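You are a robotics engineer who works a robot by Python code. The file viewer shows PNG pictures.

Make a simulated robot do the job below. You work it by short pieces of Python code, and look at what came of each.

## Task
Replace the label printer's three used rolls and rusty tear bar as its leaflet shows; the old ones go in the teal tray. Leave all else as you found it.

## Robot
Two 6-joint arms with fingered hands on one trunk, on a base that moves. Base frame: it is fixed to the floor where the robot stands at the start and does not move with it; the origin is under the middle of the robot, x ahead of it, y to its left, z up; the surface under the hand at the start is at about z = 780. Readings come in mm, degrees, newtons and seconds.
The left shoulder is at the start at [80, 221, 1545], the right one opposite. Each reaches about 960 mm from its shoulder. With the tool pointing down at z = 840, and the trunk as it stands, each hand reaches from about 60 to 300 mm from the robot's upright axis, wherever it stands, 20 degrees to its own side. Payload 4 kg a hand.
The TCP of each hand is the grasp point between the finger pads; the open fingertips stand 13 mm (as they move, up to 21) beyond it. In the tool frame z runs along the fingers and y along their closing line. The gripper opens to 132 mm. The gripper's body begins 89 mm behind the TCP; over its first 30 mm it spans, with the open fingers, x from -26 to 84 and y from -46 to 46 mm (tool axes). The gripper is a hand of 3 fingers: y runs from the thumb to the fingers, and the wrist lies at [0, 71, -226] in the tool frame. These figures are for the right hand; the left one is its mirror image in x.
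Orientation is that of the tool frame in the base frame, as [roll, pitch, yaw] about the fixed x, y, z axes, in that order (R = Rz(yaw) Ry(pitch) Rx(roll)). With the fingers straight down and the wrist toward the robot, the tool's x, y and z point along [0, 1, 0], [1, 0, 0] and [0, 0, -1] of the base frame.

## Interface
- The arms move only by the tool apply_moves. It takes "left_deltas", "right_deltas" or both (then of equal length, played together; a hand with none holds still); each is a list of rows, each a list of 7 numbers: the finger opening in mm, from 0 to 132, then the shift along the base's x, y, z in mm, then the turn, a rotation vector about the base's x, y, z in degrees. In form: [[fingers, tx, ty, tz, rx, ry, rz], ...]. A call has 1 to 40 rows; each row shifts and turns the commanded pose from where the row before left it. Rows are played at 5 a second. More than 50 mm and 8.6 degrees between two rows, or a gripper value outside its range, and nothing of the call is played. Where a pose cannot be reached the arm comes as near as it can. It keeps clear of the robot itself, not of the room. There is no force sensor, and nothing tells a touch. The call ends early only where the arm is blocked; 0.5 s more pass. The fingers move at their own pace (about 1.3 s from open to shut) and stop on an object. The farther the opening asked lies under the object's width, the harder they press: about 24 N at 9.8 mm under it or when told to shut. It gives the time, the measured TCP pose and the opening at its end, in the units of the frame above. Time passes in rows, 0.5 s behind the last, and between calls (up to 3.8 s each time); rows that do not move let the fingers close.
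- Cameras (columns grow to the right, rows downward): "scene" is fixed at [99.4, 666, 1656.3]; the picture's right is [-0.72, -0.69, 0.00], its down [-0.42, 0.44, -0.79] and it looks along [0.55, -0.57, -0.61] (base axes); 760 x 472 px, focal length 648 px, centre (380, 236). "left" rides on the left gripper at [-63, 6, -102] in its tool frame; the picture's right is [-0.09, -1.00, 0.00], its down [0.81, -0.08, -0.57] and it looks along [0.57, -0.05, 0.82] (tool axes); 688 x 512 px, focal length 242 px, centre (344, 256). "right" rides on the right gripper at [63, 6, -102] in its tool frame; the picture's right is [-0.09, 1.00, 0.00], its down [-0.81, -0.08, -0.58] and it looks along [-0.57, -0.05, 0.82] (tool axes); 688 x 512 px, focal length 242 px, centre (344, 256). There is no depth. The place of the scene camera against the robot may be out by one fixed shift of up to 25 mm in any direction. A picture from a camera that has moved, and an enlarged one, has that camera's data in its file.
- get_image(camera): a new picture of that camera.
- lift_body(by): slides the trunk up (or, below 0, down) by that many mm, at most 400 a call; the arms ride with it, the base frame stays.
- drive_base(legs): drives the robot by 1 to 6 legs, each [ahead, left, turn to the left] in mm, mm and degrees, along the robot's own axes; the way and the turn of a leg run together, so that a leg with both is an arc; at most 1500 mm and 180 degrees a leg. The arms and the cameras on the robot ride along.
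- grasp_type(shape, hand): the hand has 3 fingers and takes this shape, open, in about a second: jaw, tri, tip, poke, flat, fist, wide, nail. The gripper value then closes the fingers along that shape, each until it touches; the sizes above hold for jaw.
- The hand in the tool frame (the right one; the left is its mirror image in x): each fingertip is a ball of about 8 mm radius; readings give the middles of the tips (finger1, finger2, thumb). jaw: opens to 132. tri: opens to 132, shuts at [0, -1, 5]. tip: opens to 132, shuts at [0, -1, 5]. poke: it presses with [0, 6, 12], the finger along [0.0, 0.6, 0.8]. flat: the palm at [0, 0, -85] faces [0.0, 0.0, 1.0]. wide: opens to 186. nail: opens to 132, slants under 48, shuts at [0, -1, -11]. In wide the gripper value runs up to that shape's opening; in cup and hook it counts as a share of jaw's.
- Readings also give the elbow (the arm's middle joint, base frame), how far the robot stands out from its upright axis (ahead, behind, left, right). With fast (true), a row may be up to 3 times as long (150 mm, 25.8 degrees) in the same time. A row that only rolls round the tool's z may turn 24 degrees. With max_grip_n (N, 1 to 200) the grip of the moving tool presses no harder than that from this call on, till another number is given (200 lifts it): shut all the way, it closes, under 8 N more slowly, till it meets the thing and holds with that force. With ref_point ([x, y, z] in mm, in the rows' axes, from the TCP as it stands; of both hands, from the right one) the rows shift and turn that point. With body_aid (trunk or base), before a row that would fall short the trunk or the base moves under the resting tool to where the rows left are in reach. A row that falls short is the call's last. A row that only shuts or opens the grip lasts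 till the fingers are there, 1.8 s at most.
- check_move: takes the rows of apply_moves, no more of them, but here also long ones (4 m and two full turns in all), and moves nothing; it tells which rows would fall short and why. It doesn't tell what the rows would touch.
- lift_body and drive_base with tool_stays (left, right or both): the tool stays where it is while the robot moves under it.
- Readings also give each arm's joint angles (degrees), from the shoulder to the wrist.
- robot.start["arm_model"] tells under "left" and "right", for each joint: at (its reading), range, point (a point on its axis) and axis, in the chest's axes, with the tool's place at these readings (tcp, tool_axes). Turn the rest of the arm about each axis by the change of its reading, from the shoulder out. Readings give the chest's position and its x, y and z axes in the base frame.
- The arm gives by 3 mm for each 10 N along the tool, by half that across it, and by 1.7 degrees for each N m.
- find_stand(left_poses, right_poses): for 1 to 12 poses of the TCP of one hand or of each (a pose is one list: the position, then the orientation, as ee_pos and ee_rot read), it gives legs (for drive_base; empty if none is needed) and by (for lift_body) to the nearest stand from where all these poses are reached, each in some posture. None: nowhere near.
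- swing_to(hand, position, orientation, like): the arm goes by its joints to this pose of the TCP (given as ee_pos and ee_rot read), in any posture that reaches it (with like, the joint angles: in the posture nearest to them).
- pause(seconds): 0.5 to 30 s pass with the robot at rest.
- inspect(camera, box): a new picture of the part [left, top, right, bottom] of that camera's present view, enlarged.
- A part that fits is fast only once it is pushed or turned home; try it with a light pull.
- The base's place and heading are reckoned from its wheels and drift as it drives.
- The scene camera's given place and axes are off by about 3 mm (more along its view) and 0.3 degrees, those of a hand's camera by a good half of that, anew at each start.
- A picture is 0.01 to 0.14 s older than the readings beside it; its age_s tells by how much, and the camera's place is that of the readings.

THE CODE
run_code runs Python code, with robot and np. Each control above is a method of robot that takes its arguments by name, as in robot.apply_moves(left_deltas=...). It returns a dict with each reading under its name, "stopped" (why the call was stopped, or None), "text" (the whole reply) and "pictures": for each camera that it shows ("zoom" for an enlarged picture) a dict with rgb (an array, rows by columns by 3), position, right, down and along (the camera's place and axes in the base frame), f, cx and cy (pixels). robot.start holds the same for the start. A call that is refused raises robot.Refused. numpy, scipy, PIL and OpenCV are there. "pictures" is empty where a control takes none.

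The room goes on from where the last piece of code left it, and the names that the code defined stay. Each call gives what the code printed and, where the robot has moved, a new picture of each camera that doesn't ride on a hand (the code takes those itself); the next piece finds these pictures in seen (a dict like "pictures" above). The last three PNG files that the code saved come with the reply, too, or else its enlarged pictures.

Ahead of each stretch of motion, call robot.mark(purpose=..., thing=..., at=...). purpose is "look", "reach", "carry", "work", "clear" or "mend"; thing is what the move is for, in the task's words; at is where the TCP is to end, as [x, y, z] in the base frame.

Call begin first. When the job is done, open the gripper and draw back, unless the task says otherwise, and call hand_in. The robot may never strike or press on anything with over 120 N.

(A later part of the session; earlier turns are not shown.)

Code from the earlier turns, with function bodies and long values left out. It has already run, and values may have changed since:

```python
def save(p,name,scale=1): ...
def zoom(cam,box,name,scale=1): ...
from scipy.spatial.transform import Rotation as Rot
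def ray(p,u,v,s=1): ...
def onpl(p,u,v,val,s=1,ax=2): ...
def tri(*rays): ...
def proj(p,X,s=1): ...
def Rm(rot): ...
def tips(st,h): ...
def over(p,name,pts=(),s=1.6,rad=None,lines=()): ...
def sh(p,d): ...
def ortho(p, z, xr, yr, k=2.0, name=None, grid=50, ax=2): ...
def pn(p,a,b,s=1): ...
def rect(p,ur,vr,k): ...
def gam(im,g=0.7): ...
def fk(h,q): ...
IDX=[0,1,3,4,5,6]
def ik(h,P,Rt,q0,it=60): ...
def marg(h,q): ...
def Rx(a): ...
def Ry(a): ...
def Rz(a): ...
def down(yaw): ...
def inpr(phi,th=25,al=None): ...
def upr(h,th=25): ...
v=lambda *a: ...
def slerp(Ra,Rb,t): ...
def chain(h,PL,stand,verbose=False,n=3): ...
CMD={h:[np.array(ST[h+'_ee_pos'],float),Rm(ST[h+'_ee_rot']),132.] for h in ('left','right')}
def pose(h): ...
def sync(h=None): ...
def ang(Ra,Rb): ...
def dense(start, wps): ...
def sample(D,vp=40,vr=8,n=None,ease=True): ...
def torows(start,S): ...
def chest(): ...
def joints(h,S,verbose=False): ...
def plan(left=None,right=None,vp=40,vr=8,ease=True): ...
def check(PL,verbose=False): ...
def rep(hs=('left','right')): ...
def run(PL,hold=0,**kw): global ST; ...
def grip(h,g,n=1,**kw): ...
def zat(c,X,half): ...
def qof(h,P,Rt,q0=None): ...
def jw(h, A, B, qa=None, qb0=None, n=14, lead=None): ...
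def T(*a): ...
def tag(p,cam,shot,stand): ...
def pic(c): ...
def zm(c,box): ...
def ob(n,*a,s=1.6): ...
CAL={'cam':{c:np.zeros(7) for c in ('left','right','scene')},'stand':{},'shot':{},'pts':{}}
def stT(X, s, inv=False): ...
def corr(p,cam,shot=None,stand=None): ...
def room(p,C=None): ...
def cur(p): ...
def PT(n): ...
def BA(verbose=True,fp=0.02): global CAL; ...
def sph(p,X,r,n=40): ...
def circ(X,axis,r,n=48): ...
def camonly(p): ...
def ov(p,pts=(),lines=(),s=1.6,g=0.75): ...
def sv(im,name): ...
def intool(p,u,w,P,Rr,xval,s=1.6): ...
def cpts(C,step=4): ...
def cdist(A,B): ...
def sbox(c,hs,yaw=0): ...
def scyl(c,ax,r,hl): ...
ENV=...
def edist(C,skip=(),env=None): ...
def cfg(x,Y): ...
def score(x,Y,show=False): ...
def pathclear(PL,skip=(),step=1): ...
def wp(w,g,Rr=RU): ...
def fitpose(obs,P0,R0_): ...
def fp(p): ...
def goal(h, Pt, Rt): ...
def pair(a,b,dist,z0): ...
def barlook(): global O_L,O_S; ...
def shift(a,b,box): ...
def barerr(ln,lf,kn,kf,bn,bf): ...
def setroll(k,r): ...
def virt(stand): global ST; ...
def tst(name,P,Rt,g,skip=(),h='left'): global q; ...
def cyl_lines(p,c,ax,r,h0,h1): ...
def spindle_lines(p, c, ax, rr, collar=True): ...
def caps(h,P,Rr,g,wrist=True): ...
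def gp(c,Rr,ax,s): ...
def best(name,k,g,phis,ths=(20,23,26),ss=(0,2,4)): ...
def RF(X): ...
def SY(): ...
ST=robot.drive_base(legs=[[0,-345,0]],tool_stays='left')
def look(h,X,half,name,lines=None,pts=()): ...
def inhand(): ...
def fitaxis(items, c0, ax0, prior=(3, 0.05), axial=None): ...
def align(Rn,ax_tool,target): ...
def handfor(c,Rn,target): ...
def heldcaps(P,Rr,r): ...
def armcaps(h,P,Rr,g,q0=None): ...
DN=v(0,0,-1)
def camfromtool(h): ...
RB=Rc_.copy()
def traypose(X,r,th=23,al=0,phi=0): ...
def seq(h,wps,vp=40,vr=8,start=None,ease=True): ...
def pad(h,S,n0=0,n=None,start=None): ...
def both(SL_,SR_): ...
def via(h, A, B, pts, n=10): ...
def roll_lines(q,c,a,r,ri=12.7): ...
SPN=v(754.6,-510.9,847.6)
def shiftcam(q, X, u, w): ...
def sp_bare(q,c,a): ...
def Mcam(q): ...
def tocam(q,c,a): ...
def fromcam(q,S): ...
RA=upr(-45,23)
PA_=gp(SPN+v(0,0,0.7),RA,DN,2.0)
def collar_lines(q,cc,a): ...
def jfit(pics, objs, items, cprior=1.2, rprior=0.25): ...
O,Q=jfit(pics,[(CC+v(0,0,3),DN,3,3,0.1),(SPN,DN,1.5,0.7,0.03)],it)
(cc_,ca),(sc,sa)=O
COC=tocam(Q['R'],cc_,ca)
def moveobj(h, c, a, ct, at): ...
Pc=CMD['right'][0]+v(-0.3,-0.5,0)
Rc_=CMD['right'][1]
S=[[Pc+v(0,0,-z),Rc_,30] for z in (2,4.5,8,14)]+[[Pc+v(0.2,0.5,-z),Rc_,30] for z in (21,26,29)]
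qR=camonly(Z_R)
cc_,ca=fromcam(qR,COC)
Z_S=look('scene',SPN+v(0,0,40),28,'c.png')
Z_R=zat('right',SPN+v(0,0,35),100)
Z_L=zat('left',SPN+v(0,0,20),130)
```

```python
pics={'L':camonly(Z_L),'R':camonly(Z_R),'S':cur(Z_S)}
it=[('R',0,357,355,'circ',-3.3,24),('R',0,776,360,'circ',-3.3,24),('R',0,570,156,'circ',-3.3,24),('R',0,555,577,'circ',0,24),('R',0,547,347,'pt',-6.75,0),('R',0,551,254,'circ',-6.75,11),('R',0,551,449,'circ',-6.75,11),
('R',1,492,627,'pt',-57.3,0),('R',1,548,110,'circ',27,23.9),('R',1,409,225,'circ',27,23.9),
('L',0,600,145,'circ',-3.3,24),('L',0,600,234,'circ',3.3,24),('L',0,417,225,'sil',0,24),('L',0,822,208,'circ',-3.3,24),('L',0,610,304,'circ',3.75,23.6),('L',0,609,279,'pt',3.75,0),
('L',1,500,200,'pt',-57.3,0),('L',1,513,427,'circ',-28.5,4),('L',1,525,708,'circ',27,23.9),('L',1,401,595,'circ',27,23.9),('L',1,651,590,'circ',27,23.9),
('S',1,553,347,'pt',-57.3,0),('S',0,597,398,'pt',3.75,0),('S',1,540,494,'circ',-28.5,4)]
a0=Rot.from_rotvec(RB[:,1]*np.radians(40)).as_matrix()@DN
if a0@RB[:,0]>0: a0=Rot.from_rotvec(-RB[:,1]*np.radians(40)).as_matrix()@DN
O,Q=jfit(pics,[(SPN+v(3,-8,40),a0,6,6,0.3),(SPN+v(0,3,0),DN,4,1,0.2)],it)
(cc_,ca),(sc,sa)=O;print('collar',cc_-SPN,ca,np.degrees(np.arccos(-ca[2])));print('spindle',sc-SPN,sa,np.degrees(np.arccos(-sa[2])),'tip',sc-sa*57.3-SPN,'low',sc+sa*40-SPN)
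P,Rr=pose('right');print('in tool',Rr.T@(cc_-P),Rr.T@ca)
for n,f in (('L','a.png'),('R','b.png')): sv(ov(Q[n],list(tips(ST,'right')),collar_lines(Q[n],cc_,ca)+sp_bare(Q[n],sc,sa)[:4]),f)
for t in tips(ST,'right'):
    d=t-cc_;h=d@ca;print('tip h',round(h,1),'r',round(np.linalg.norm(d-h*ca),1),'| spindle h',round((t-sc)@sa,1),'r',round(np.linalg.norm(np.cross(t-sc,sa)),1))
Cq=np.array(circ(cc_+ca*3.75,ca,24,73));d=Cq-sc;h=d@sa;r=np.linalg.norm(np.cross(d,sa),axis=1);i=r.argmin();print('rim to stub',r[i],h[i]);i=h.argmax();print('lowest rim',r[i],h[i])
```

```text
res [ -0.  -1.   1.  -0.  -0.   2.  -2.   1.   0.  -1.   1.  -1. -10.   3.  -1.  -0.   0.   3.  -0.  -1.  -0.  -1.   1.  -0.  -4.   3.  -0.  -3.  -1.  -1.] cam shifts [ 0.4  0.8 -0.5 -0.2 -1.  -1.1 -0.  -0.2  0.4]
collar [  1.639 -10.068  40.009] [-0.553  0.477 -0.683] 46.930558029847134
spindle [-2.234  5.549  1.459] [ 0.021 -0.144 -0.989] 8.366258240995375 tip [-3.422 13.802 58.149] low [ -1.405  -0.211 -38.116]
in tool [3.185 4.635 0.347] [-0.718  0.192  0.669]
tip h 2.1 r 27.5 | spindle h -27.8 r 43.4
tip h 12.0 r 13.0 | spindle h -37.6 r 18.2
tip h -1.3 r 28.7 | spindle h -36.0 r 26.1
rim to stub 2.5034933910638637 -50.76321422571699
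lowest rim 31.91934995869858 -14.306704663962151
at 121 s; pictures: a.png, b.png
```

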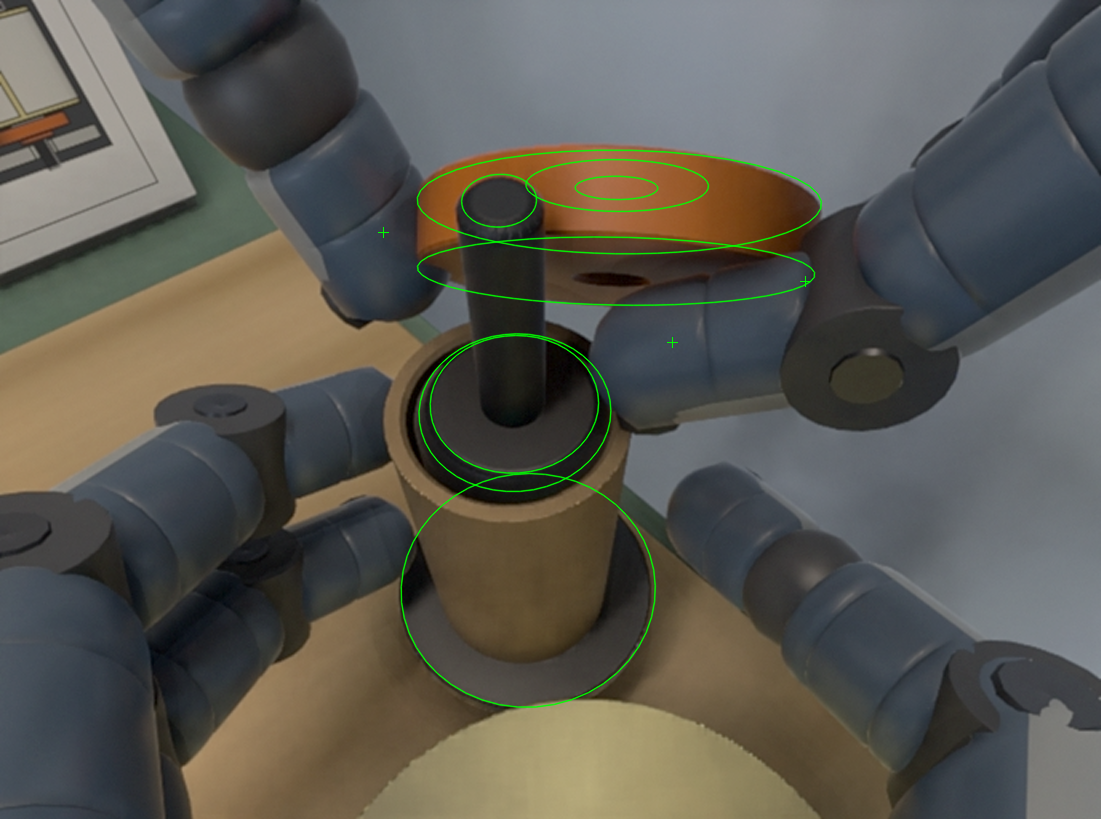

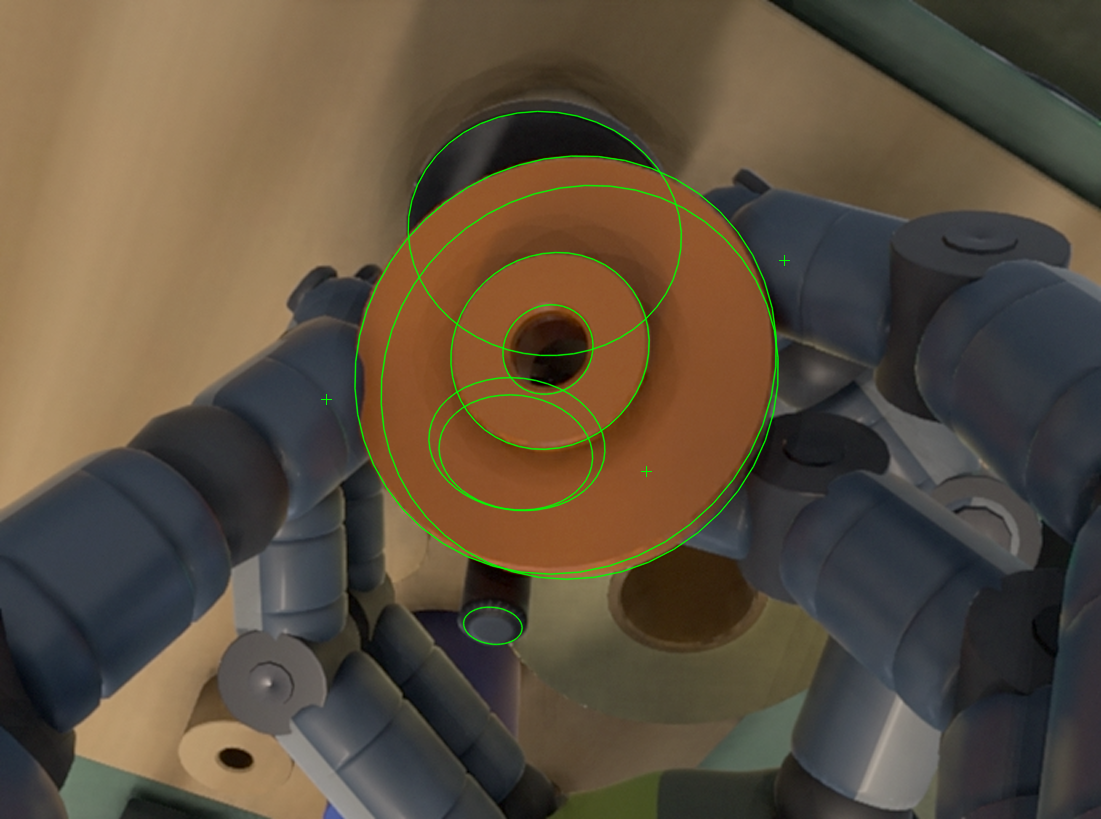

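```python
COC=tocam(Q['R'],cc_,ca);COT=(Rr.T@(cc_-P),Rr.T@ca)
Pc=CMD['right'][0].copy();Rc_=CMD['right'][1]
S=[[Pc+v(0.5*min(z/8,1)*4,-min(z/8,1)*4,z),Rc_,30] for z in (4,9,16,26,38,46)]
robot.mark(purpose='mend',thing='tipped collar off the spindle',at=list(map(float,S[-1][0])))
run({'right':S})
Z_R=zat('right',pose('right')[0]+v(0,0,-15),110);qR=camonly(Z_R);cc_,ca=fromcam(qR,COC);print(cc_-SPN,ca)
sv(ov(qR,[],collar_lines(qR,cc_,ca)+sp_bare(qR,SPN,DN)[:4]),'b.png')
Z_L=look('left',SPN+v(0,0,55),190,'a.png',lambda q:sp_bare(q,SPN,DN)[:4])
Z_S=look('scene',SPN+v(0,0,60),35,'c.png',lambda q:sp_bare(q,SPN,DN)[:1])
```

```text
right [ 758.1 -517.   927.8] [-178.9   -0.8  -55. ] w 35.5 | meas-cmd [-0.654 -0.09   0.621] [0.201 0.302 0.11 ] | q [ -1.4   2.  105.6  21.8 -72.3 146.2] tips [[11.7, 30.4, 5.2], [-11.4, 16.6, 3.9], [0.3, -25.0, 3.8]]
t 122.8 stopped None chest [225.8, -348.4, 1459.4]
[  2.93 -12.65  84.1 ] [-0.552  0.478 -0.683]
at 123 s; pictures: scene, b.png, a.png, c.png
```

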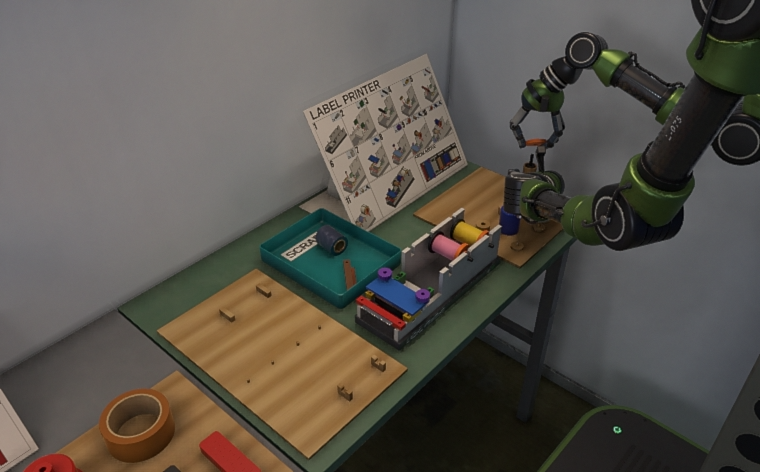

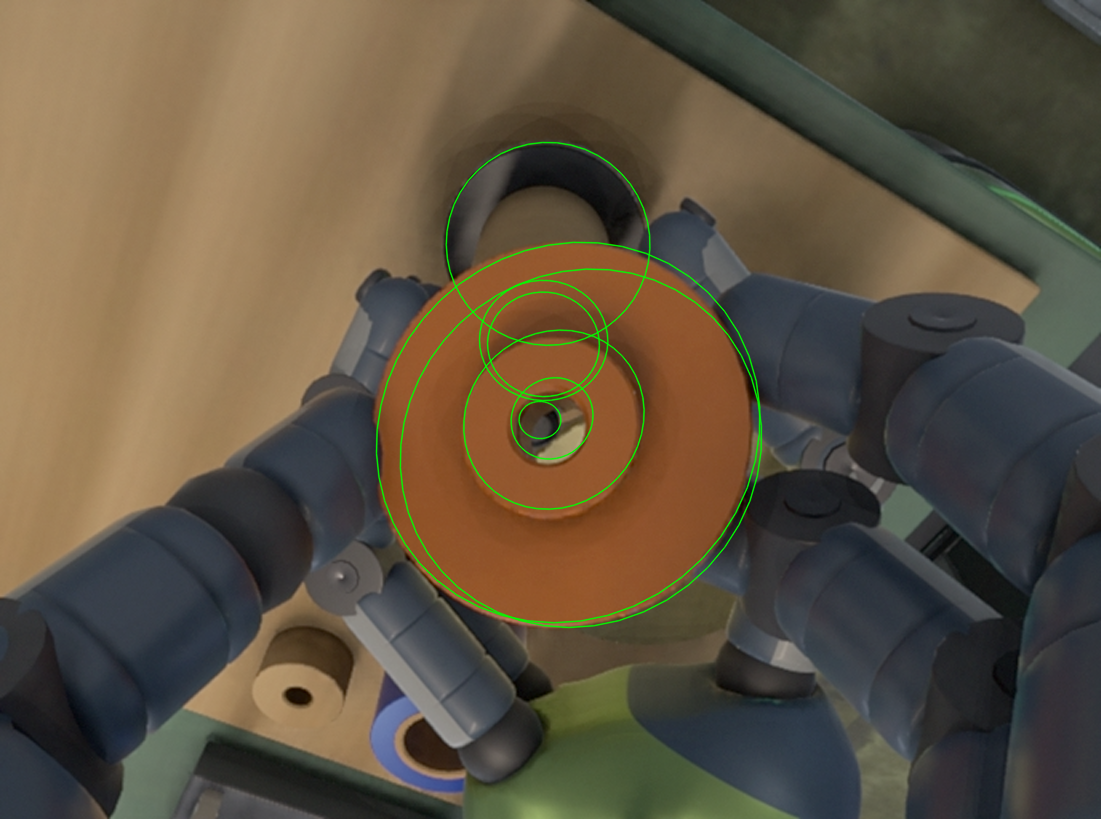

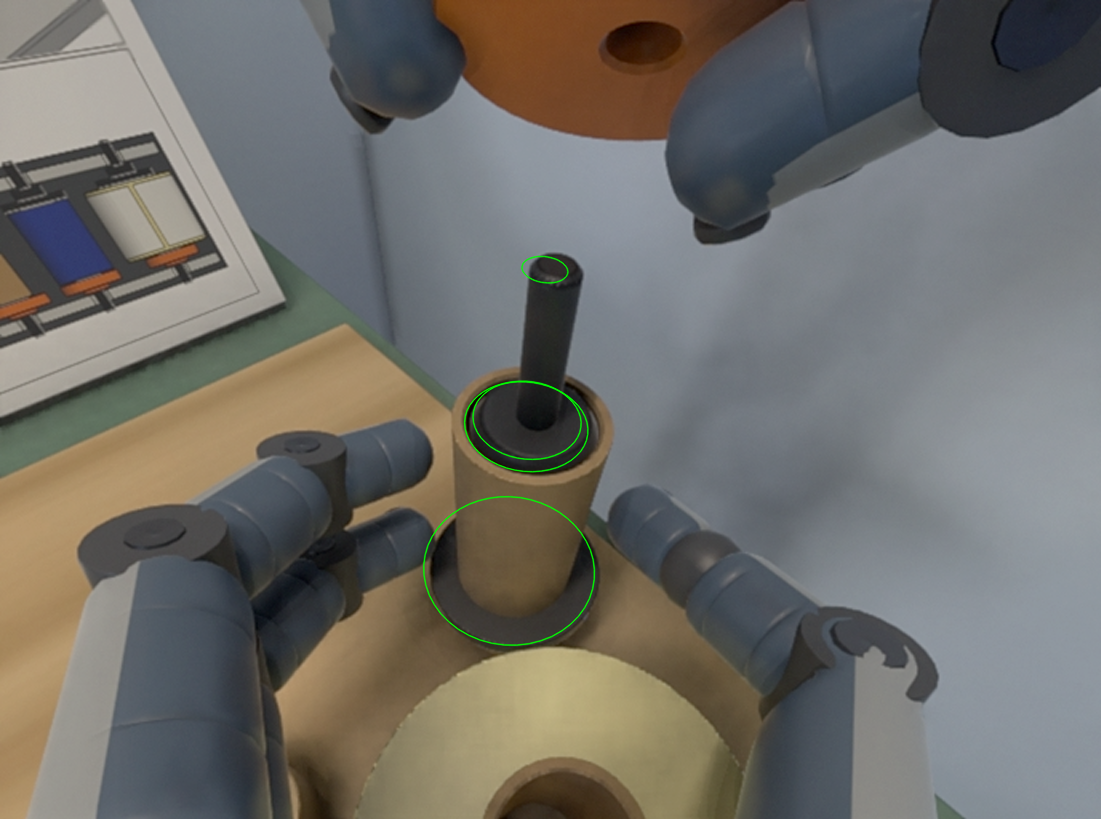

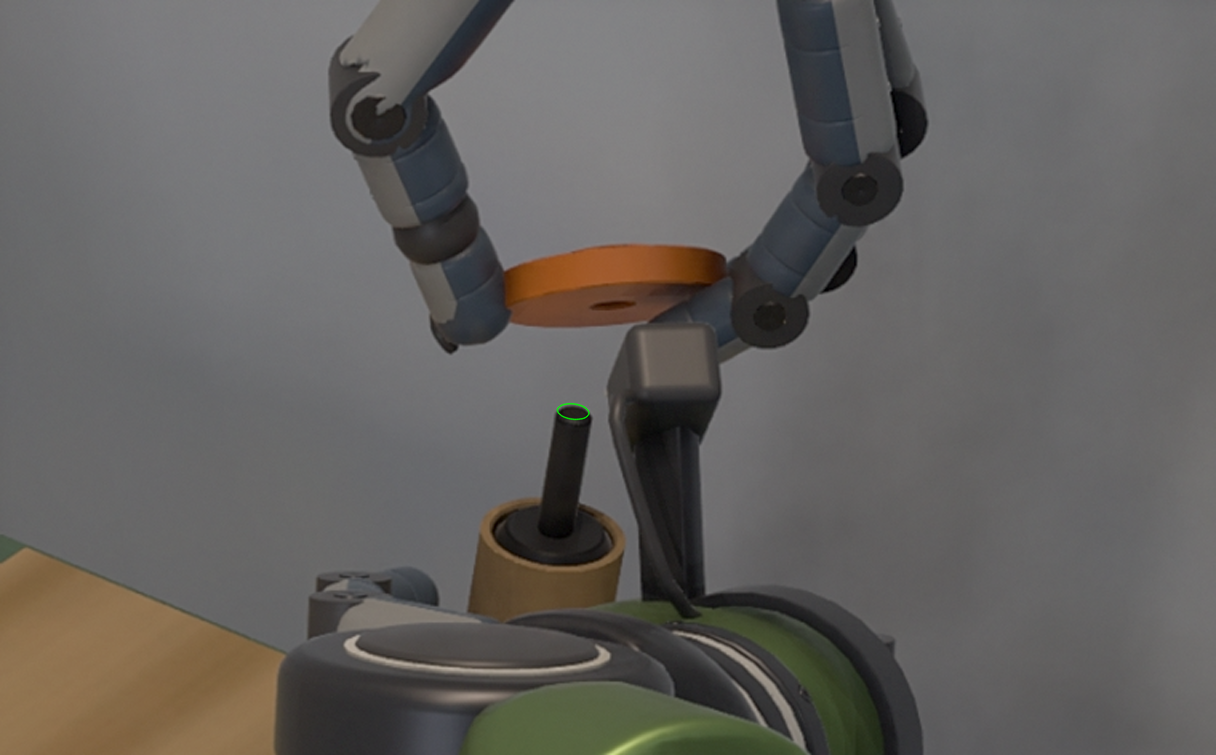

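```python
pics={'L':camonly(Z_L),'R':camonly(Z_R),'S':cur(Z_S)}
it=[('R',0,375,420,'circ',-3.3,24),('R',0,753,425,'circ',-3.3,24),('R',0,570,243,'circ',-3.3,24),('R',0,560,623,'circ',-3.3,24),('R',0,549,427,'pt',-6.75,0),('R',0,551,338,'circ',-6.75,11),('R',0,551,517,'circ',-6.75,11),
('R',1,538,419,'pt',-57.3,0),('R',1,548,143,'circ',27,23.9),('R',1,446,240,'circ',27,23.9),('R',1,650,240,'circ',27,23.9),
('L',0,643,46,'pt',3.75,0),('L',0,630,140,'circ',3.75,23.8),('L',0,490,100,'circ',3.75,23.8),
('L',1,555,267,'pt',-57.3,0),('L',1,538,431,'circ',-28.5,4),('L',1,430,575,'circ',27,23.9),('L',1,600,575,'circ',27,23.9),
('S',1,573,412,'pt',-57.3,0),('S',0,612,304,'pt',3.75,0),('S',0,505,285,'sil',0,24),('S',0,727,262,'sil',0,24),('S',0,640,244,'circ',-3.3,24),('S',0,610,284,'circ',3.3,24),('S',0,560,326,'circ',3.75,23.8),('S',1,556,537,'circ',-28.5,4)]
O,Q=jfit(pics,[(cc_,ca,4,4,0.2),(SPN,DN,1.5,0.7,0.01)],it)
(cc_,ca),(sc,sa)=O;print('collar',cc_-SPN,ca,np.degrees(np.arccos(-ca[2])));print('spindle',sc-SPN,sa,'tip',sc-sa*57.3-SPN)
P,Rr=pose('right');COT=(Rr.T@(cc_-P),Rr.T@ca);COC=tocam(Q['R'],cc_,ca);print('in tool',COT,'cam',COC, COC[0]/np.linalg.norm(COC[0]))
for t in tips(ST,'right'):
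    d=t-cc_;h=d@ca;print('tip h',round(h,1),'r',round(np.linalg.norm(d-h*ca),1))
Rl=align(Rr,COT[1],DN)
q0=np.array(ST['right_joint angles'])
CA,_,_=armcaps('left',*CMD['left'])
for dy in range(-180,180,15):
    Rt=Rz(dy)@Rl;out=[]
    q=q0
    for t in np.linspace(0,1,9)[1:]:
        Rm_=slerp(Rr,Rt,t);q=qof('right',SPN+v(0,0,75)-Rm_@COT[0],Rm_,q)
    Cs,q,m=armcaps('right',SPN+v(0,0,50)-Rt@COT[0],Rt,40,q)
    print(dy,round(ang(Rr,Rt)),(-Rt[:,2]).round(2),q[IDX].round(0),round(m,1),edist(Cs,('spindle',))[0],cdist(CA,Cs))
```

```text
res [ 1. -1.  1. -2.  1. -1. -1.  0. -2.  0. -0. -1.  2. -2. -0. -1.  1.  1. -1. -1.  1. -1.  1.  0.  1. -0. -8. -0. -4.  3. -1. -1.] cam shifts [ 1.   1.  -0.4 -0.5 -0.8  0.4 -0.   0.2  0.5]
collar [  2.07  -11.89   82.436] [-0.475  0.442 -0.761] 40.40984120867977
spindle [-0.331 -0.379  0.015] [-0.005 -0.    -1.   ] tip [-0.064 -0.361 57.314]
in tool (array([ 3.954,  4.45 , -2.267]), array([-0.644,  0.15 ,  0.75 ])) cam (array([  2.488, -10.547, 115.598]), array([0.209, 0.084, 0.974])) [ 0.021 -0.091  0.996]
tip h 4.5 r 27.7
tip h 16.3 r 12.4
tip h 2.5 r 30.2
-180 180 [ 0.5  -0.44  0.75] [   0.   49.   16.   -4. -126.  309.] -153.9 (52.3, 'white', 'fb_dist') (np.float64(7.6), 'fb_dist', 'fb_dist')
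-165 166 [ 0.59 -0.3   0.75] [  -4.   55.    4.  -14. -118.  299.] -154.9 (48.7, 'white', 'fb_dist') (np.float64(6.4), 'fb_dist', 'fb_dist')
-150 152 [ 0.65 -0.13  0.75] [  -8.   45.   26.  -26. -126.  284.] -143.8 (44.7, 'white', 'fb_dist') (np.float64(5.7), 'fb_dip', 'fb_dist')
-135 138 [0.66 0.04 0.75] [ -12.   56.    2.  -33. -110.  281.] -136.0 (40.6, 'white', 'fb_dist') (np.float64(4.1), 'fb_dip', 'fb_dip')
-120 124 [0.63 0.21 0.75] [ -16.   58.   -4.  -41. -100.  276.] -118.3 (36.7, 'white', 'fb_dist') (np.float64(3.9), 'fb_mid', 'fb_dip')
-105 110 [0.55 0.36 0.75] [ -20.   43.   25.  -51. -104.  257.] -85.4 (33.5, 'white', 'fb_dist') (np.float64(5.2), 'fb_mid', 'fb_dip')
-90 97 [0.44 0.5  0.75] [ -23.   33.   45.  -57. -100.  243.] -71.5 (31.1, 'white', 'fb_dist') (np.float64(7.6), 'fb_prox', 'fb_mid')
-75 84 [0.3  0.59 0.75] [-26.  24.  58. -61. -93. 233.] -60.7 (29.7, 'white', 'fb_dist') (np.float64(2.1), 'cam', 'fa_prox')
-60 71 [0.13 0.65 0.75] [-28.  16.  70. -62. -84. 223.] -51.3 (29.2, 'white', 'fb_dist') (np.float64(-7.7), 'cam', 'fa_prox')
-45 60 [-0.04  0.66  0.75] [-30.   9.  80. -60. -73. 214.] -42.0 (29.4, 'white', 'fb_dist') (np.float64(-13.5), 'cam', 'fa_prox')
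-30 50 [-0.21  0.63  0.75] [-29.   2.  89. -56. -61. 204.] -31.8 (30.3, 'white', 'fb_dist') (np.float64(-21.8), 'cam', 'fb_prox')
-15 43 [-0.36  0.55  0.75] [-27.  -5.  96. -48. -47. 190.] -18.1 (32.2, 'white', 'fb_dist') (np.float64(-20.5), 'cam', 'ball')
0 40 [-0.5   0.44  0.75] [-22. -10. 101. -29. -34. 166.] 5.5 (35.1, 'white', 'fb_dist') (np.float64(-19.1), 'cam', 'ball')
15 43 [-0.59  0.3   0.75] [-15. -14. 104.   7. -30. 124.] 42.6 (38.7, 'white', 'fb_dist') (np.float64(-14.5), 'cam', 'ball')
30 50 [-0.65  0.13  0.75] [ -6. -15. 105.  40. -40.  85.] 41.8 (42.7, 'white', 'fb_dist') (np.float64(-15.6), 'cam', 'th_prox')
45 60 [-0.66 -0.04  0.75] [  3. -13. 104.  55. -58.  64.] 43.4 (46.8, 'white', 'fb_dist') (np.float64(-14.7), 'cam', 'th_prox')
60 71 [-0.63 -0.21  0.75] [ 10.  -9. 100.  60. -76.  52.] 38.9 (46.3, 'white', 'th_dist') (np.float64(-8.7), 'cam', 'th_prox')
75 84 [-0.55 -0.36  0.75] [ 13.  -3.  94.  61. -93.  43.] 22.4 (25.0, 'roomwall', 'wrist') (np.float64(-2.1), 'cam', 'th_pip')
90 97 [-0.44 -0.5   0.75] [  15.    4.   86.   60. -107.   34.] 8.3 (3.0, 'roomwall', 'wrist') (np.float64(9.1), 'cam', 'th_pip')
105 110 [-0.3  -0.59  0.75] [  15.   11.   77.   56. -118.   24.] -3.2 (-7.9, 'roomwall', 'wrist') (np.float64(22.8), 'cam', 'th_pip')
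120 124 [-0.13 -0.65  0.75] [  13.   19.   66.   49. -127.   11.] -12.1 (-7.0, 'roomwall', 'wrist') (np.float64(22.7), 'fb_dist', 'fb_dist')
135 138 [ 0.04 -0.66  0.75] [  11.   27.   54.   37. -132.   -5.] -17.4 (5.7, 'roomwall', 'wrist') (np.float64(18.3), 'fb_dist', 'fb_dist')
150 152 [ 0.21 -0.63  0.75] [   8.   36.   39.   22. -133.  -22.] -18.0 (29.4, 'roomwall', 'wrist') (np.float64(14.0), 'fb_dist', 'fb_dist')
165 166 [ 0.36 -0.55  0.75] [   4.   48.   16.    8. -125.  -39.] -11.8 (48.8, 'white', 'th_dist') (np.float64(10.2), 'fb_dist', 'fb_dist')
at 123 s; pictures: none, as the robot has not moved
```

```python
q0=np.array(ST['right_joint angles'])
for name,(Pa,Ra) in {'back30':(PA_-RA[:,2]*30,RA),'back50':(PA_-RA[:,2]*50,RA),'h-60':(gp(SPN,upr(-60,23),DN,2),upr(-60,23)),'h-70':(gp(SPN,upr(-70,23),DN,2),upr(-70,23)),'h-60,t17':(gp(SPN,upr(-60,17),DN,2),upr(-60,17)),'h-75,t17':(gp(SPN,upr(-75,17),DN,2),upr(-75,17))}.items():
  CA,qa,ma=armcaps('left',Pa,Ra,42);print(name,qa[IDX].round(0),round(ma,1),edist(CA,('spindle',))[0])
  for dy in (40,50,60,70):
    Rt=Rz(dy)@Rl;q=q0
    for t in np.linspace(0,1,9)[1:]:
        Rm_=slerp(Rr,Rt,t);q=qof('right',SPN+v(0,0,75)-Rm_@COT[0],Rm_,q)
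    o=[]
    for z,g in ((65,40),(50,40),(50,62)):
        Cs,q,m=armcaps('right',SPN+v(0,0,z)-Rt@COT[0],Rt,g,q);o.append(cdist(CA,Cs))
    print('   ',dy,round(m,1),edist(Cs,('spindle',))[0],min(o))
```

```text
back30 [-26.   3.  69.  80. -58.   5.] 56.9 (9.5, 'white', 'th_dist')
    40 42.6 (50.5, 'white', 'fb_dist') (np.float64(6.1), 'fb_dip', 'th_dist')
    50 44.4 (49.6, 'white', 'th_dist') (np.float64(4.9), 'fb_dip', 'th_dist')
    60 38.9 (47.1, 'white', 'th_dist') (np.float64(6.9), 'fb_dip', 'th_dist')
    70 27.6 (34.6, 'roomwall', 'wrist') (np.float64(11.5), 'fb_dip', 'th_dist')
back50 [-25.  -0.  74.  79. -59.   7.] 55.7 (5.6, 'white', 'fa_dist')
    40 42.6 (50.5, 'white', 'fb_dist') (np.float64(10.8), 'fb_dist', 'th_dist')
    50 44.4 (49.6, 'white', 'th_dist') (np.float64(6.5), 'fb_dist', 'th_dist')
    60 38.9 (47.1, 'white', 'th_dist') (np.float64(4.6), 'fb_dist', 'th_dist')
    70 27.6 (34.6, 'roomwall', 'wrist') (np.float64(5.7), 'fb_dist', 'th_dist')
h-60 [-22.  17.  48.  78. -74.  -6.] 40.7 (5.9, 'white', 'th_mid')
    40 42.6 (50.5, 'white', 'fb_dist') (np.float64(-15.3), 'cam', 'th_prox')
    50 44.4 (49.6, 'white', 'th_dist') (np.float64(-12.5), 'cam', 'th_pip')
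    60 38.9 (47.1, 'white', 'th_dist') (np.float64(-6.9), 'cam', 'th_pip')
    70 27.6 (34.6, 'roomwall', 'wrist') (np.float64(1.1), 'cam', 'th_pip')
h-70 [-20.  26.  33.  74. -83. -15.] 31.0 (0.4, 'white', 'th_dip')
    40 42.6 (50.5, 'white', 'fb_dist') (np.float64(-12.5), 'cam', 'th_pip')
    50 44.4 (49.6, 'white', 'th_dist') (np.float64(-6.9), 'cam', 'th_pip')
    60 38.9 (47.1, 'white', 'th_dist') (np.float64(1.1), 'cam', 'th_pip')
    70 27.6 (34.6, 'roomwall', 'wrist') (np.float64(10.5), 'cam', 'th_pip')
h-60,t17 [-21.  19.  40.  84. -75. -17.] 38.0 (-4.2, 'wallN', 'wrist')
    40 42.6 (50.5, 'white', 'fb_dist') (np.float64(-6.8), 'cam', 'th_pip')
    50 44.4 (49.6, 'white', 'th_dist') (np.float64(-6.3), 'cam', 'th_pip')
    60 38.9 (47.1, 'white', 'th_dist') (np.float64(-0.7), 'cam', 'th_pip')
    70 27.6 (34.6, 'roomwall', 'wrist') (np.float64(7.7), 'cam', 'th_pip')
h-75,t17 [-18.  42.  -0.  75. -85. -37.] -19.0 (-18.2, 'wallF', 'wrist')
    40 42.6 (50.5, 'white', 'fb_dist') (np.float64(-3.8), 'cam', 'th_pip')
    50 44.4 (49.6, 'white', 'th_dist') (np.float64(3.2), 'cam', 'th_pip')
    60 38.9 (47.1, 'white', 'th_dist') (np.float64(12.6), 'cam', 'th_pip')
    70 27.6 (34.6, 'roomwall', 'wrist') (np.float64(18.7), 'cam', 'th_dip')
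at 123 s; pictures: none, as the robot has not moved
```

```python
SPC0=SPN+v(-0.3,-0.4,0)
ENV['spindle']=scyl(stT(SPC0,CAL['stand'][2]),v(0,0,1),15.3,28.5);ENV['stub']=scyl(stT(SPC0,CAL['stand'][2]),v(0,0,1),4,57.3)
Rt=Rz(58)@Rl;dR=CMD['right'][1]@Rr.T;dP=CMD['right'][0]-P
Rtc=Rt@Rr.T@CMD['right'][1]
W=[]
for t in np.linspace(0,1,11)[1:]:
    Rm_=slerp(Rr,Rt,t);cpos=cc_+(SPC0+v(0,0,86)-cc_)*t+v(0,0,7*np.sin(np.pi*t))
    W.append((cpos-Rm_@COT[0]+dP,Rm_@Rr.T@CMD['right'][1],30))
SB=seq('right',W,vp=20,vr=7)
PAb=PA_-RA[:,2]*36
SA=seq('left',[(PAb,RA,42)],vp=18)
PL=both(SA,pad('right',SB,1));check(PL);pathclear(PL);pathclear({'right':SB,'left':[SA[-1]]*len(SB)},skip=('white',))
```

```text
left 13 rows; min margin 56.6 end [-26.018   2.284  70.531  79.816 -58.417   5.521]
right 13 rows; min margin 25.6 end [  8.986  -9.557 106.363  58.698 -76.519  58.174]
every row is in reach
left fingertips at the last pose, as now bent (base frame): [[755.0, -471.0, 870.0], [748.0, -465.0, 848.0], [710.0, -508.0, 859.0]]
right fingertips at the last pose, as now bent (base frame): [[769.0, -536.0, 930.0], [748.0, -522.0, 917.0], [752.0, -481.0, 931.0]]
{'left': (7.4, 'spindle', 'fb_dist', 0), 'right': (8.6, 'stub', 'fb_dist', 12), 'arms': (np.float64(22.3), 'cam', 'th_pip', 12)}
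{'left': (17.2, 'spindle', 'fb_dist', 0), 'right': (8.6, 'stub', 'fb_dist', 11), 'arms': (np.float64(22.3), 'cam', 'th_pip', 11)}
at 123 s; pictures: scene
```

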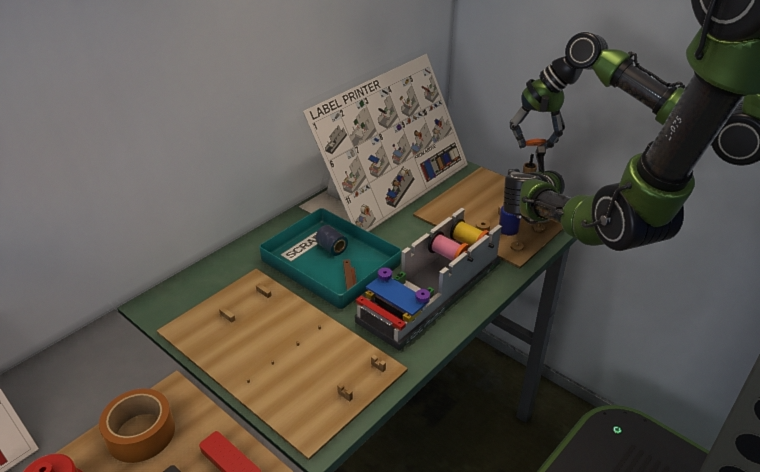

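```python
robot.mark(purpose='mend',thing='tipped collar levelled over the spindle',at=list(map(float,SB[-1][0])))
run(PL)
Z_R=zat('right',SPN+v(0,0,70),80);qR=camonly(Z_R);cc_,ca=fromcam(qR,COC);print(cc_-SPN,ca,qR['position']-SPN)
sv(ov(qR,[],collar_lines(qR,cc_,ca)+sp_bare(qR,SPC0,DN)[:1]),'b.png')
Z_L=look('left',SPN+v(0,0,60),110,'a.png',lambda q:sp_bare(q,SPC0,DN)[:4]+collar_lines(q,cc_,ca))
Z_S=look('scene',SPN+v(0,0,60),30,'c.png',lambda q:sp_bare(q,SPC0,DN)[:1]+collar_lines(q,cc_,ca))
```

```text
left [ 728.3 -482.6  861.5] [-179.9   66.7  134.8] w 43.1 | meas-cmd [-0.59   2.59  -0.234] [ 0.185  0.24  -0.292] | q [-25.8   1.7  71.4  79.3 -58.8   5.9] tips [[-12.1, 29.6, 4.7], [11.7, 27.2, 4.8], [-0.1, -29.5, 3.5]]
right [ 754.1 -505.3  930.3] [-168.3  -40.4   -0.9] w 35.5 | meas-cmd [1.231 1.072 0.902] [0.087 0.039 0.197] | q [  9.2  -9.8 106.8  58.9 -76.9  58.1] tips [[11.7, 30.4, 5.2], [-11.4, 16.6, 3.9], [0.3, -25.0, 3.8]]
t 126.0 stopped None chest [224.9, -347.5, 1459.6]
[ 2.938  0.672 83.758] [ 0.004  0.002 -1.   ] [-16.951 -21.828 195.913]
at 126 s; pictures: scene, b.png, a.png, c.png
```

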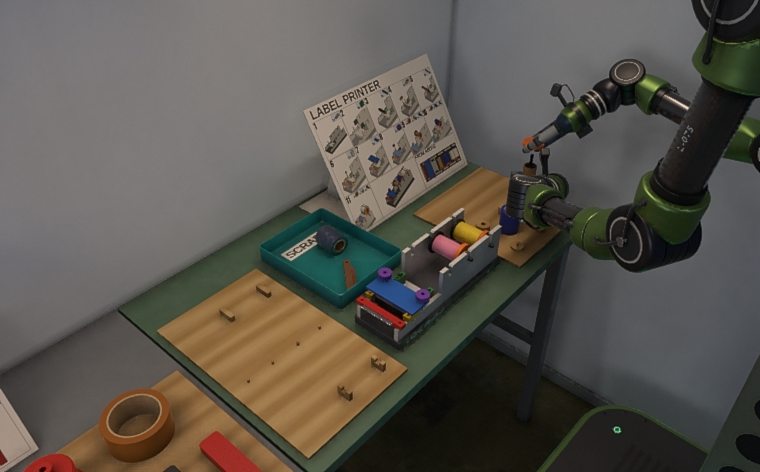

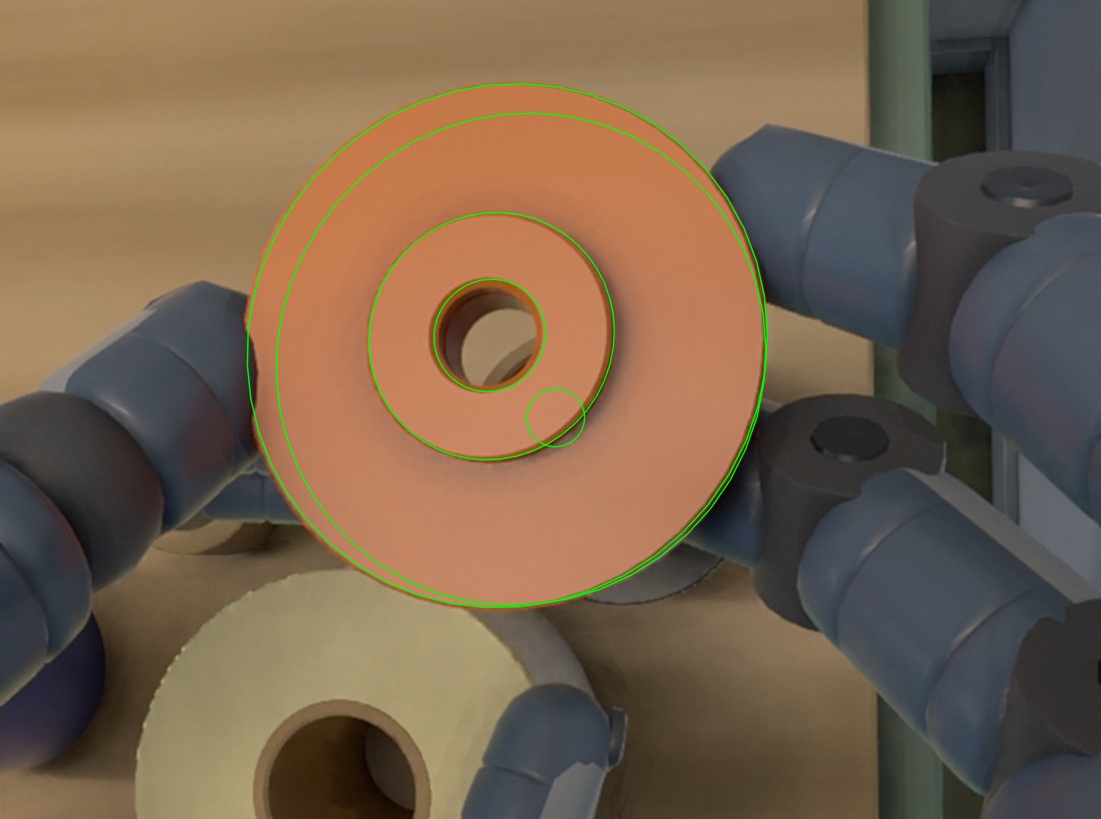

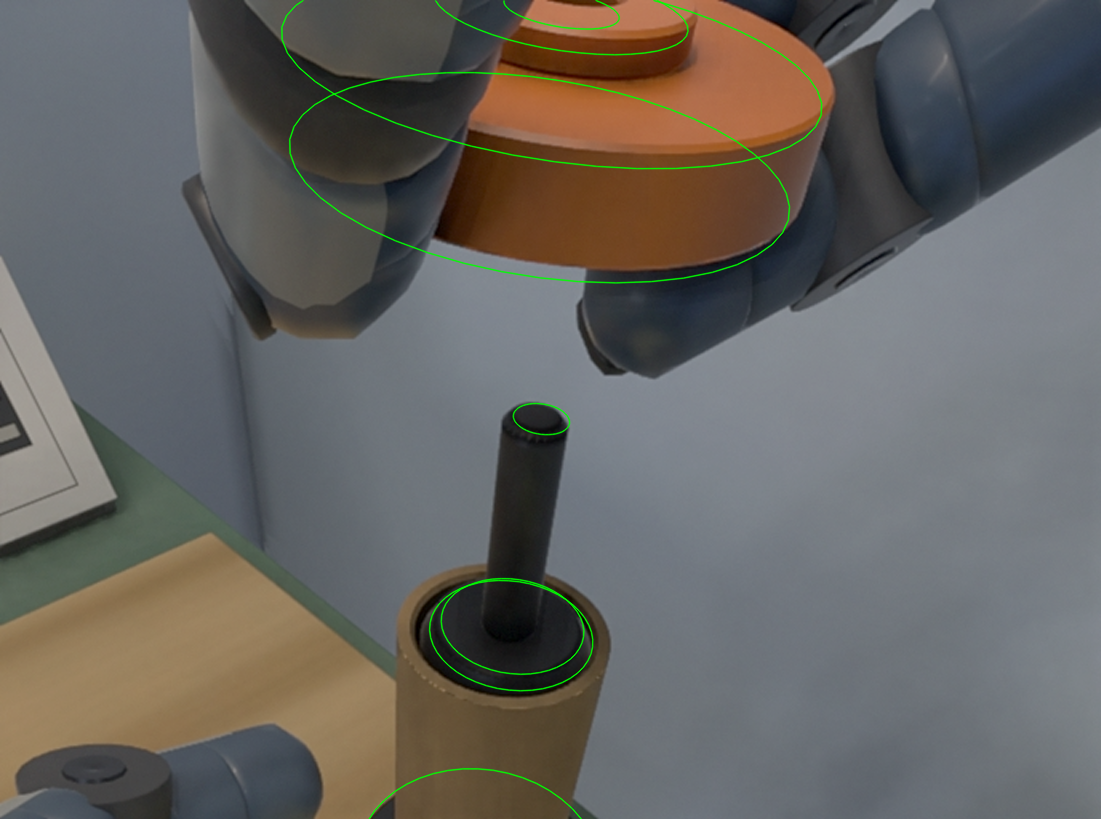

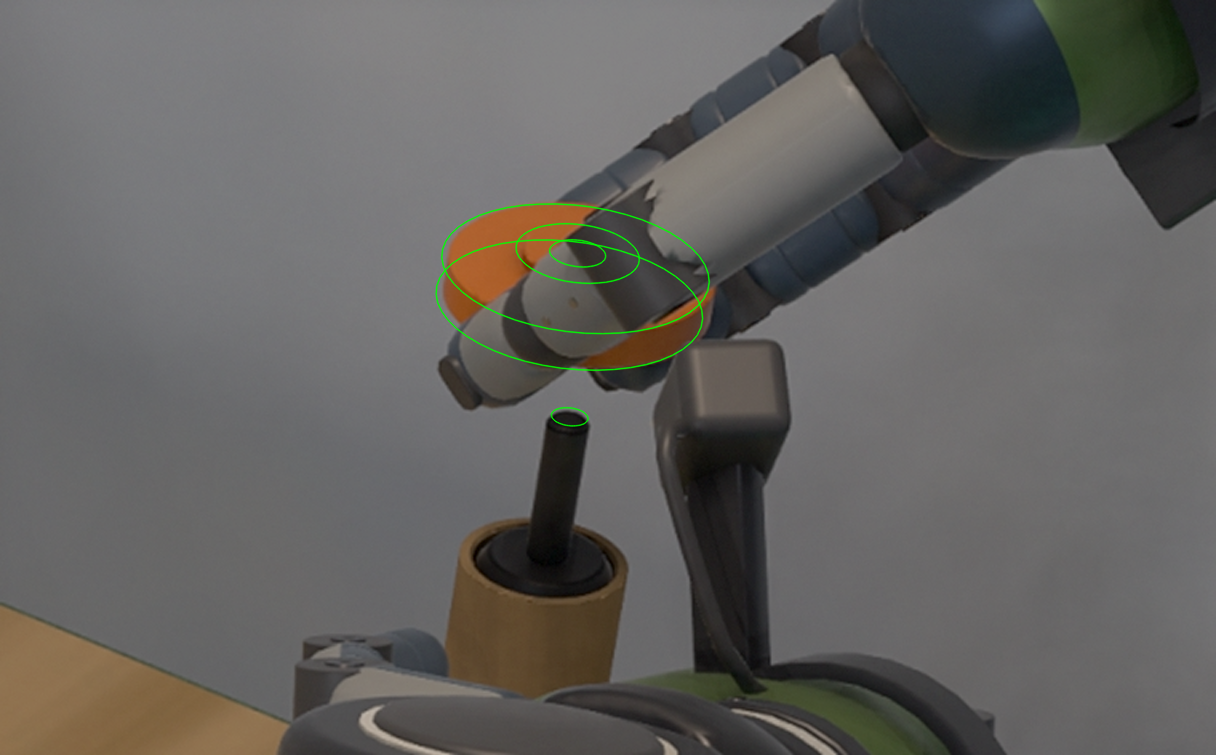

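```python
pics={'L':camonly(Z_L),'R':camonly(Z_R),'S':cur(Z_S)}
it=[('R',0,245,340,'circ',-3.3,24),('R',0,767,335,'circ',-3.3,24),('R',0,510,82,'circ',-3.3,24),('R',0,510,609,'circ',-3.3,24),('R',0,487,335,'pt',-6.75,0),('R',0,461,355,'circ',3.0,4.4),('R',0,505,308,'circ',3.0,4.4),
('R',1,505,352,'circ',-28.4,15.3),('R',1,630,604,'circ',27,23.9),('R',1,700,583,'circ',27,23.9),
('L',0,833,90,'circ',-3.3,24),('L',0,680,153,'circ',-3.3,24),('L',0,500,137,'circ',-3.3,24),('L',0,640,270,'circ',3.3,24),('L',0,450,238,'circ',3.3,24),('L',0,600,77,'circ',-3.75,11),
('L',1,537,414,'pt',-57.3,0),('L',1,509,641,'circ',-28.5,4),('L',1,489,560,'sil',-38,4),('L',1,548,560,'sil',-38,4),
('S',1,568,417,'pt',-57.3,0),('S',1,548,564,'circ',-28.5,4),('S',0,445,262,'circ',-3.3,24),('S',0,560,204,'circ',-3.3,24),('S',0,716,295,'sil',0,24),('S',0,620,369,'circ',3.3,24)]
O,Q=jfit(pics,[(cc_,ca,3,3,0.03),(SPC0,DN,1.5,0.7,0.01)],it)
(cc_,ca),(sc,sa)=O;print('collar',cc_-SPN,ca);print('spindle',sc-SPN,sa,'tip',sc-sa*57.3-SPN)
COC=tocam(Q['R'],cc_,ca)
sv(ov(Q['R'],[],collar_lines(Q['R'],cc_,ca)+[circ(cc_+ca*3,ca,4.4),circ(sc-sa*28.4,sa,15.3)]+sp_bare(Q['R'],sc,sa)[:4]),'b.png')
sv(ov(Q['L'],[],collar_lines(Q['L'],cc_,ca)+sp_bare(Q['L'],sc,sa)[:4]+cyl_lines(Q['L'],cc_,ca,4,0,25)),'a.png')
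```

```text
res [-0. -0.  0. -0. -1. -0.  1. -0.  9.  0.  0. -1. -2. -1. 10.  2. -3. -0. -1. -0. -2.  0.  1.  1. -0.  1.  0.  3.  2.] cam shifts [ 0.6 -0.9 -1.1 -0.7  0.4  0.2  0.6 -0.2  0.1]
collar [ 2.135  1.176 84.697] [ 0.006 -0.003 -1.   ]
spindle [-0.172  0.032  0.141] [-0.001 -0.001 -1.   ] tip [-0.092  0.092 57.441]
at 126 s; pictures: b.png, a.png
```

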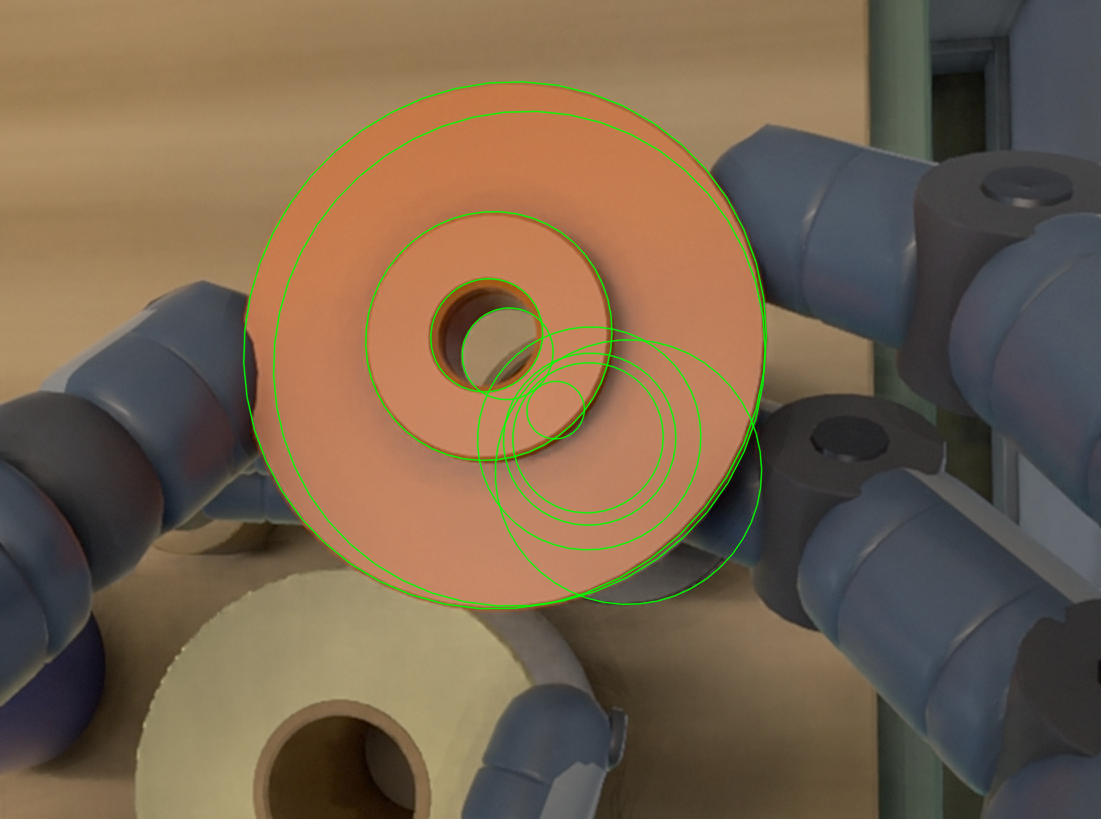

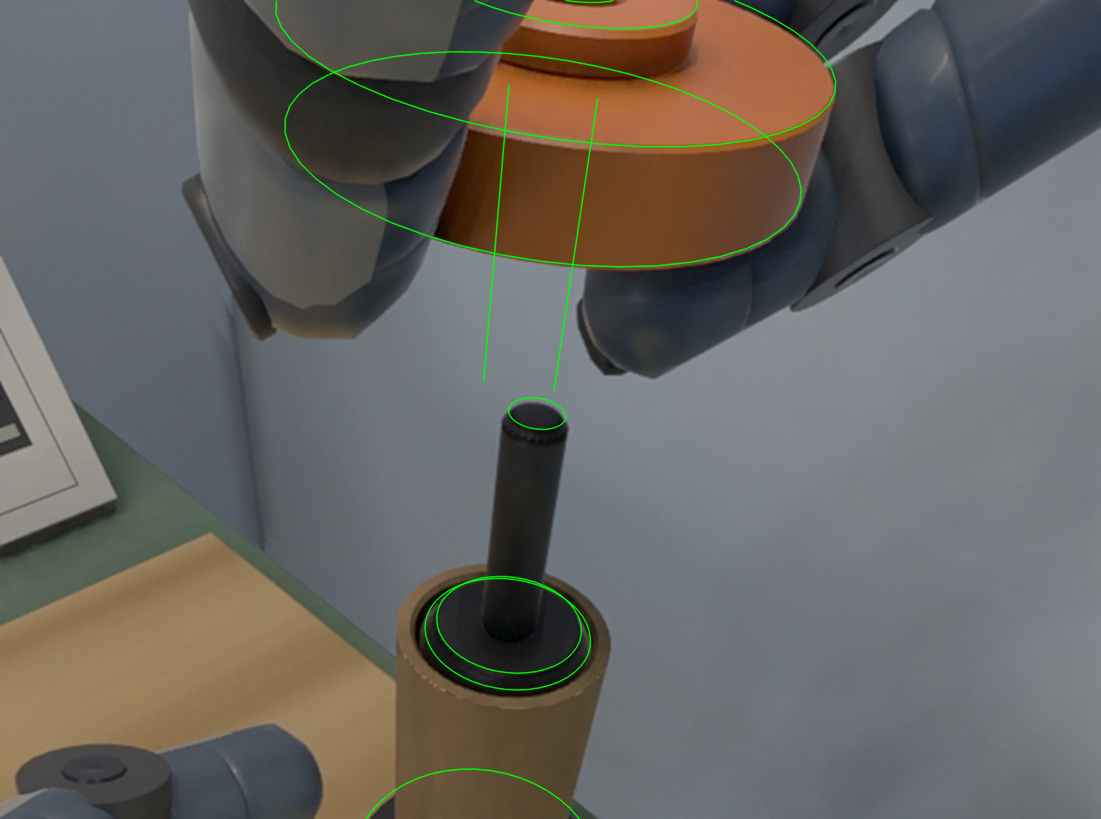

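```python
Pc=CMD['right'][0]+v(-2.4,-1.1,0);Rc_=CMD['right'][1]
S=[[Pc+v(0,0,-z),Rc_,30] for z in (3,11,17,20)]
robot.mark(purpose='mend',thing='collar onto the spindle tip',at=list(map(float,S[-1][0])))
run({'right':S})
Z_R=zat('right',SPN+v(0,0,65),45);qR=camonly(Z_R);cc_,ca=fromcam(qR,COC);print(cc_-SPN,ca,qR['position']-SPN)
sv(ov(qR,[],[circ(cc_+ca*3,ca,4.4)],g=0.55),'b.png')
Z_L=look('left',SPN+v(0,0,55),100,'a.png')
Z_S=look('scene',SPN+v(0,0,55),28,'c.png')
```

```text
right [ 751.7 -506.8  909.3] [-168.4  -40.4   -0.7] w 35.5 | meas-cmd [ 1.231  0.672 -0.098] [0.011 0.04  0.332] | q [  9.4 -10.1 103.7  59.6 -75.3  54.8] tips [[11.7, 30.4, 5.2], [-11.4, 16.6, 3.9], [0.3, -25.0, 3.8]]
t 127.2 stopped None chest [224.9, -347.5, 1459.6]
[-0.299  0.729 62.981] [ 0.008 -0.004 -1.   ] [-20.246 -21.829 174.412]
at 127 s; pictures: scene, b.png, a.png, c.png
```

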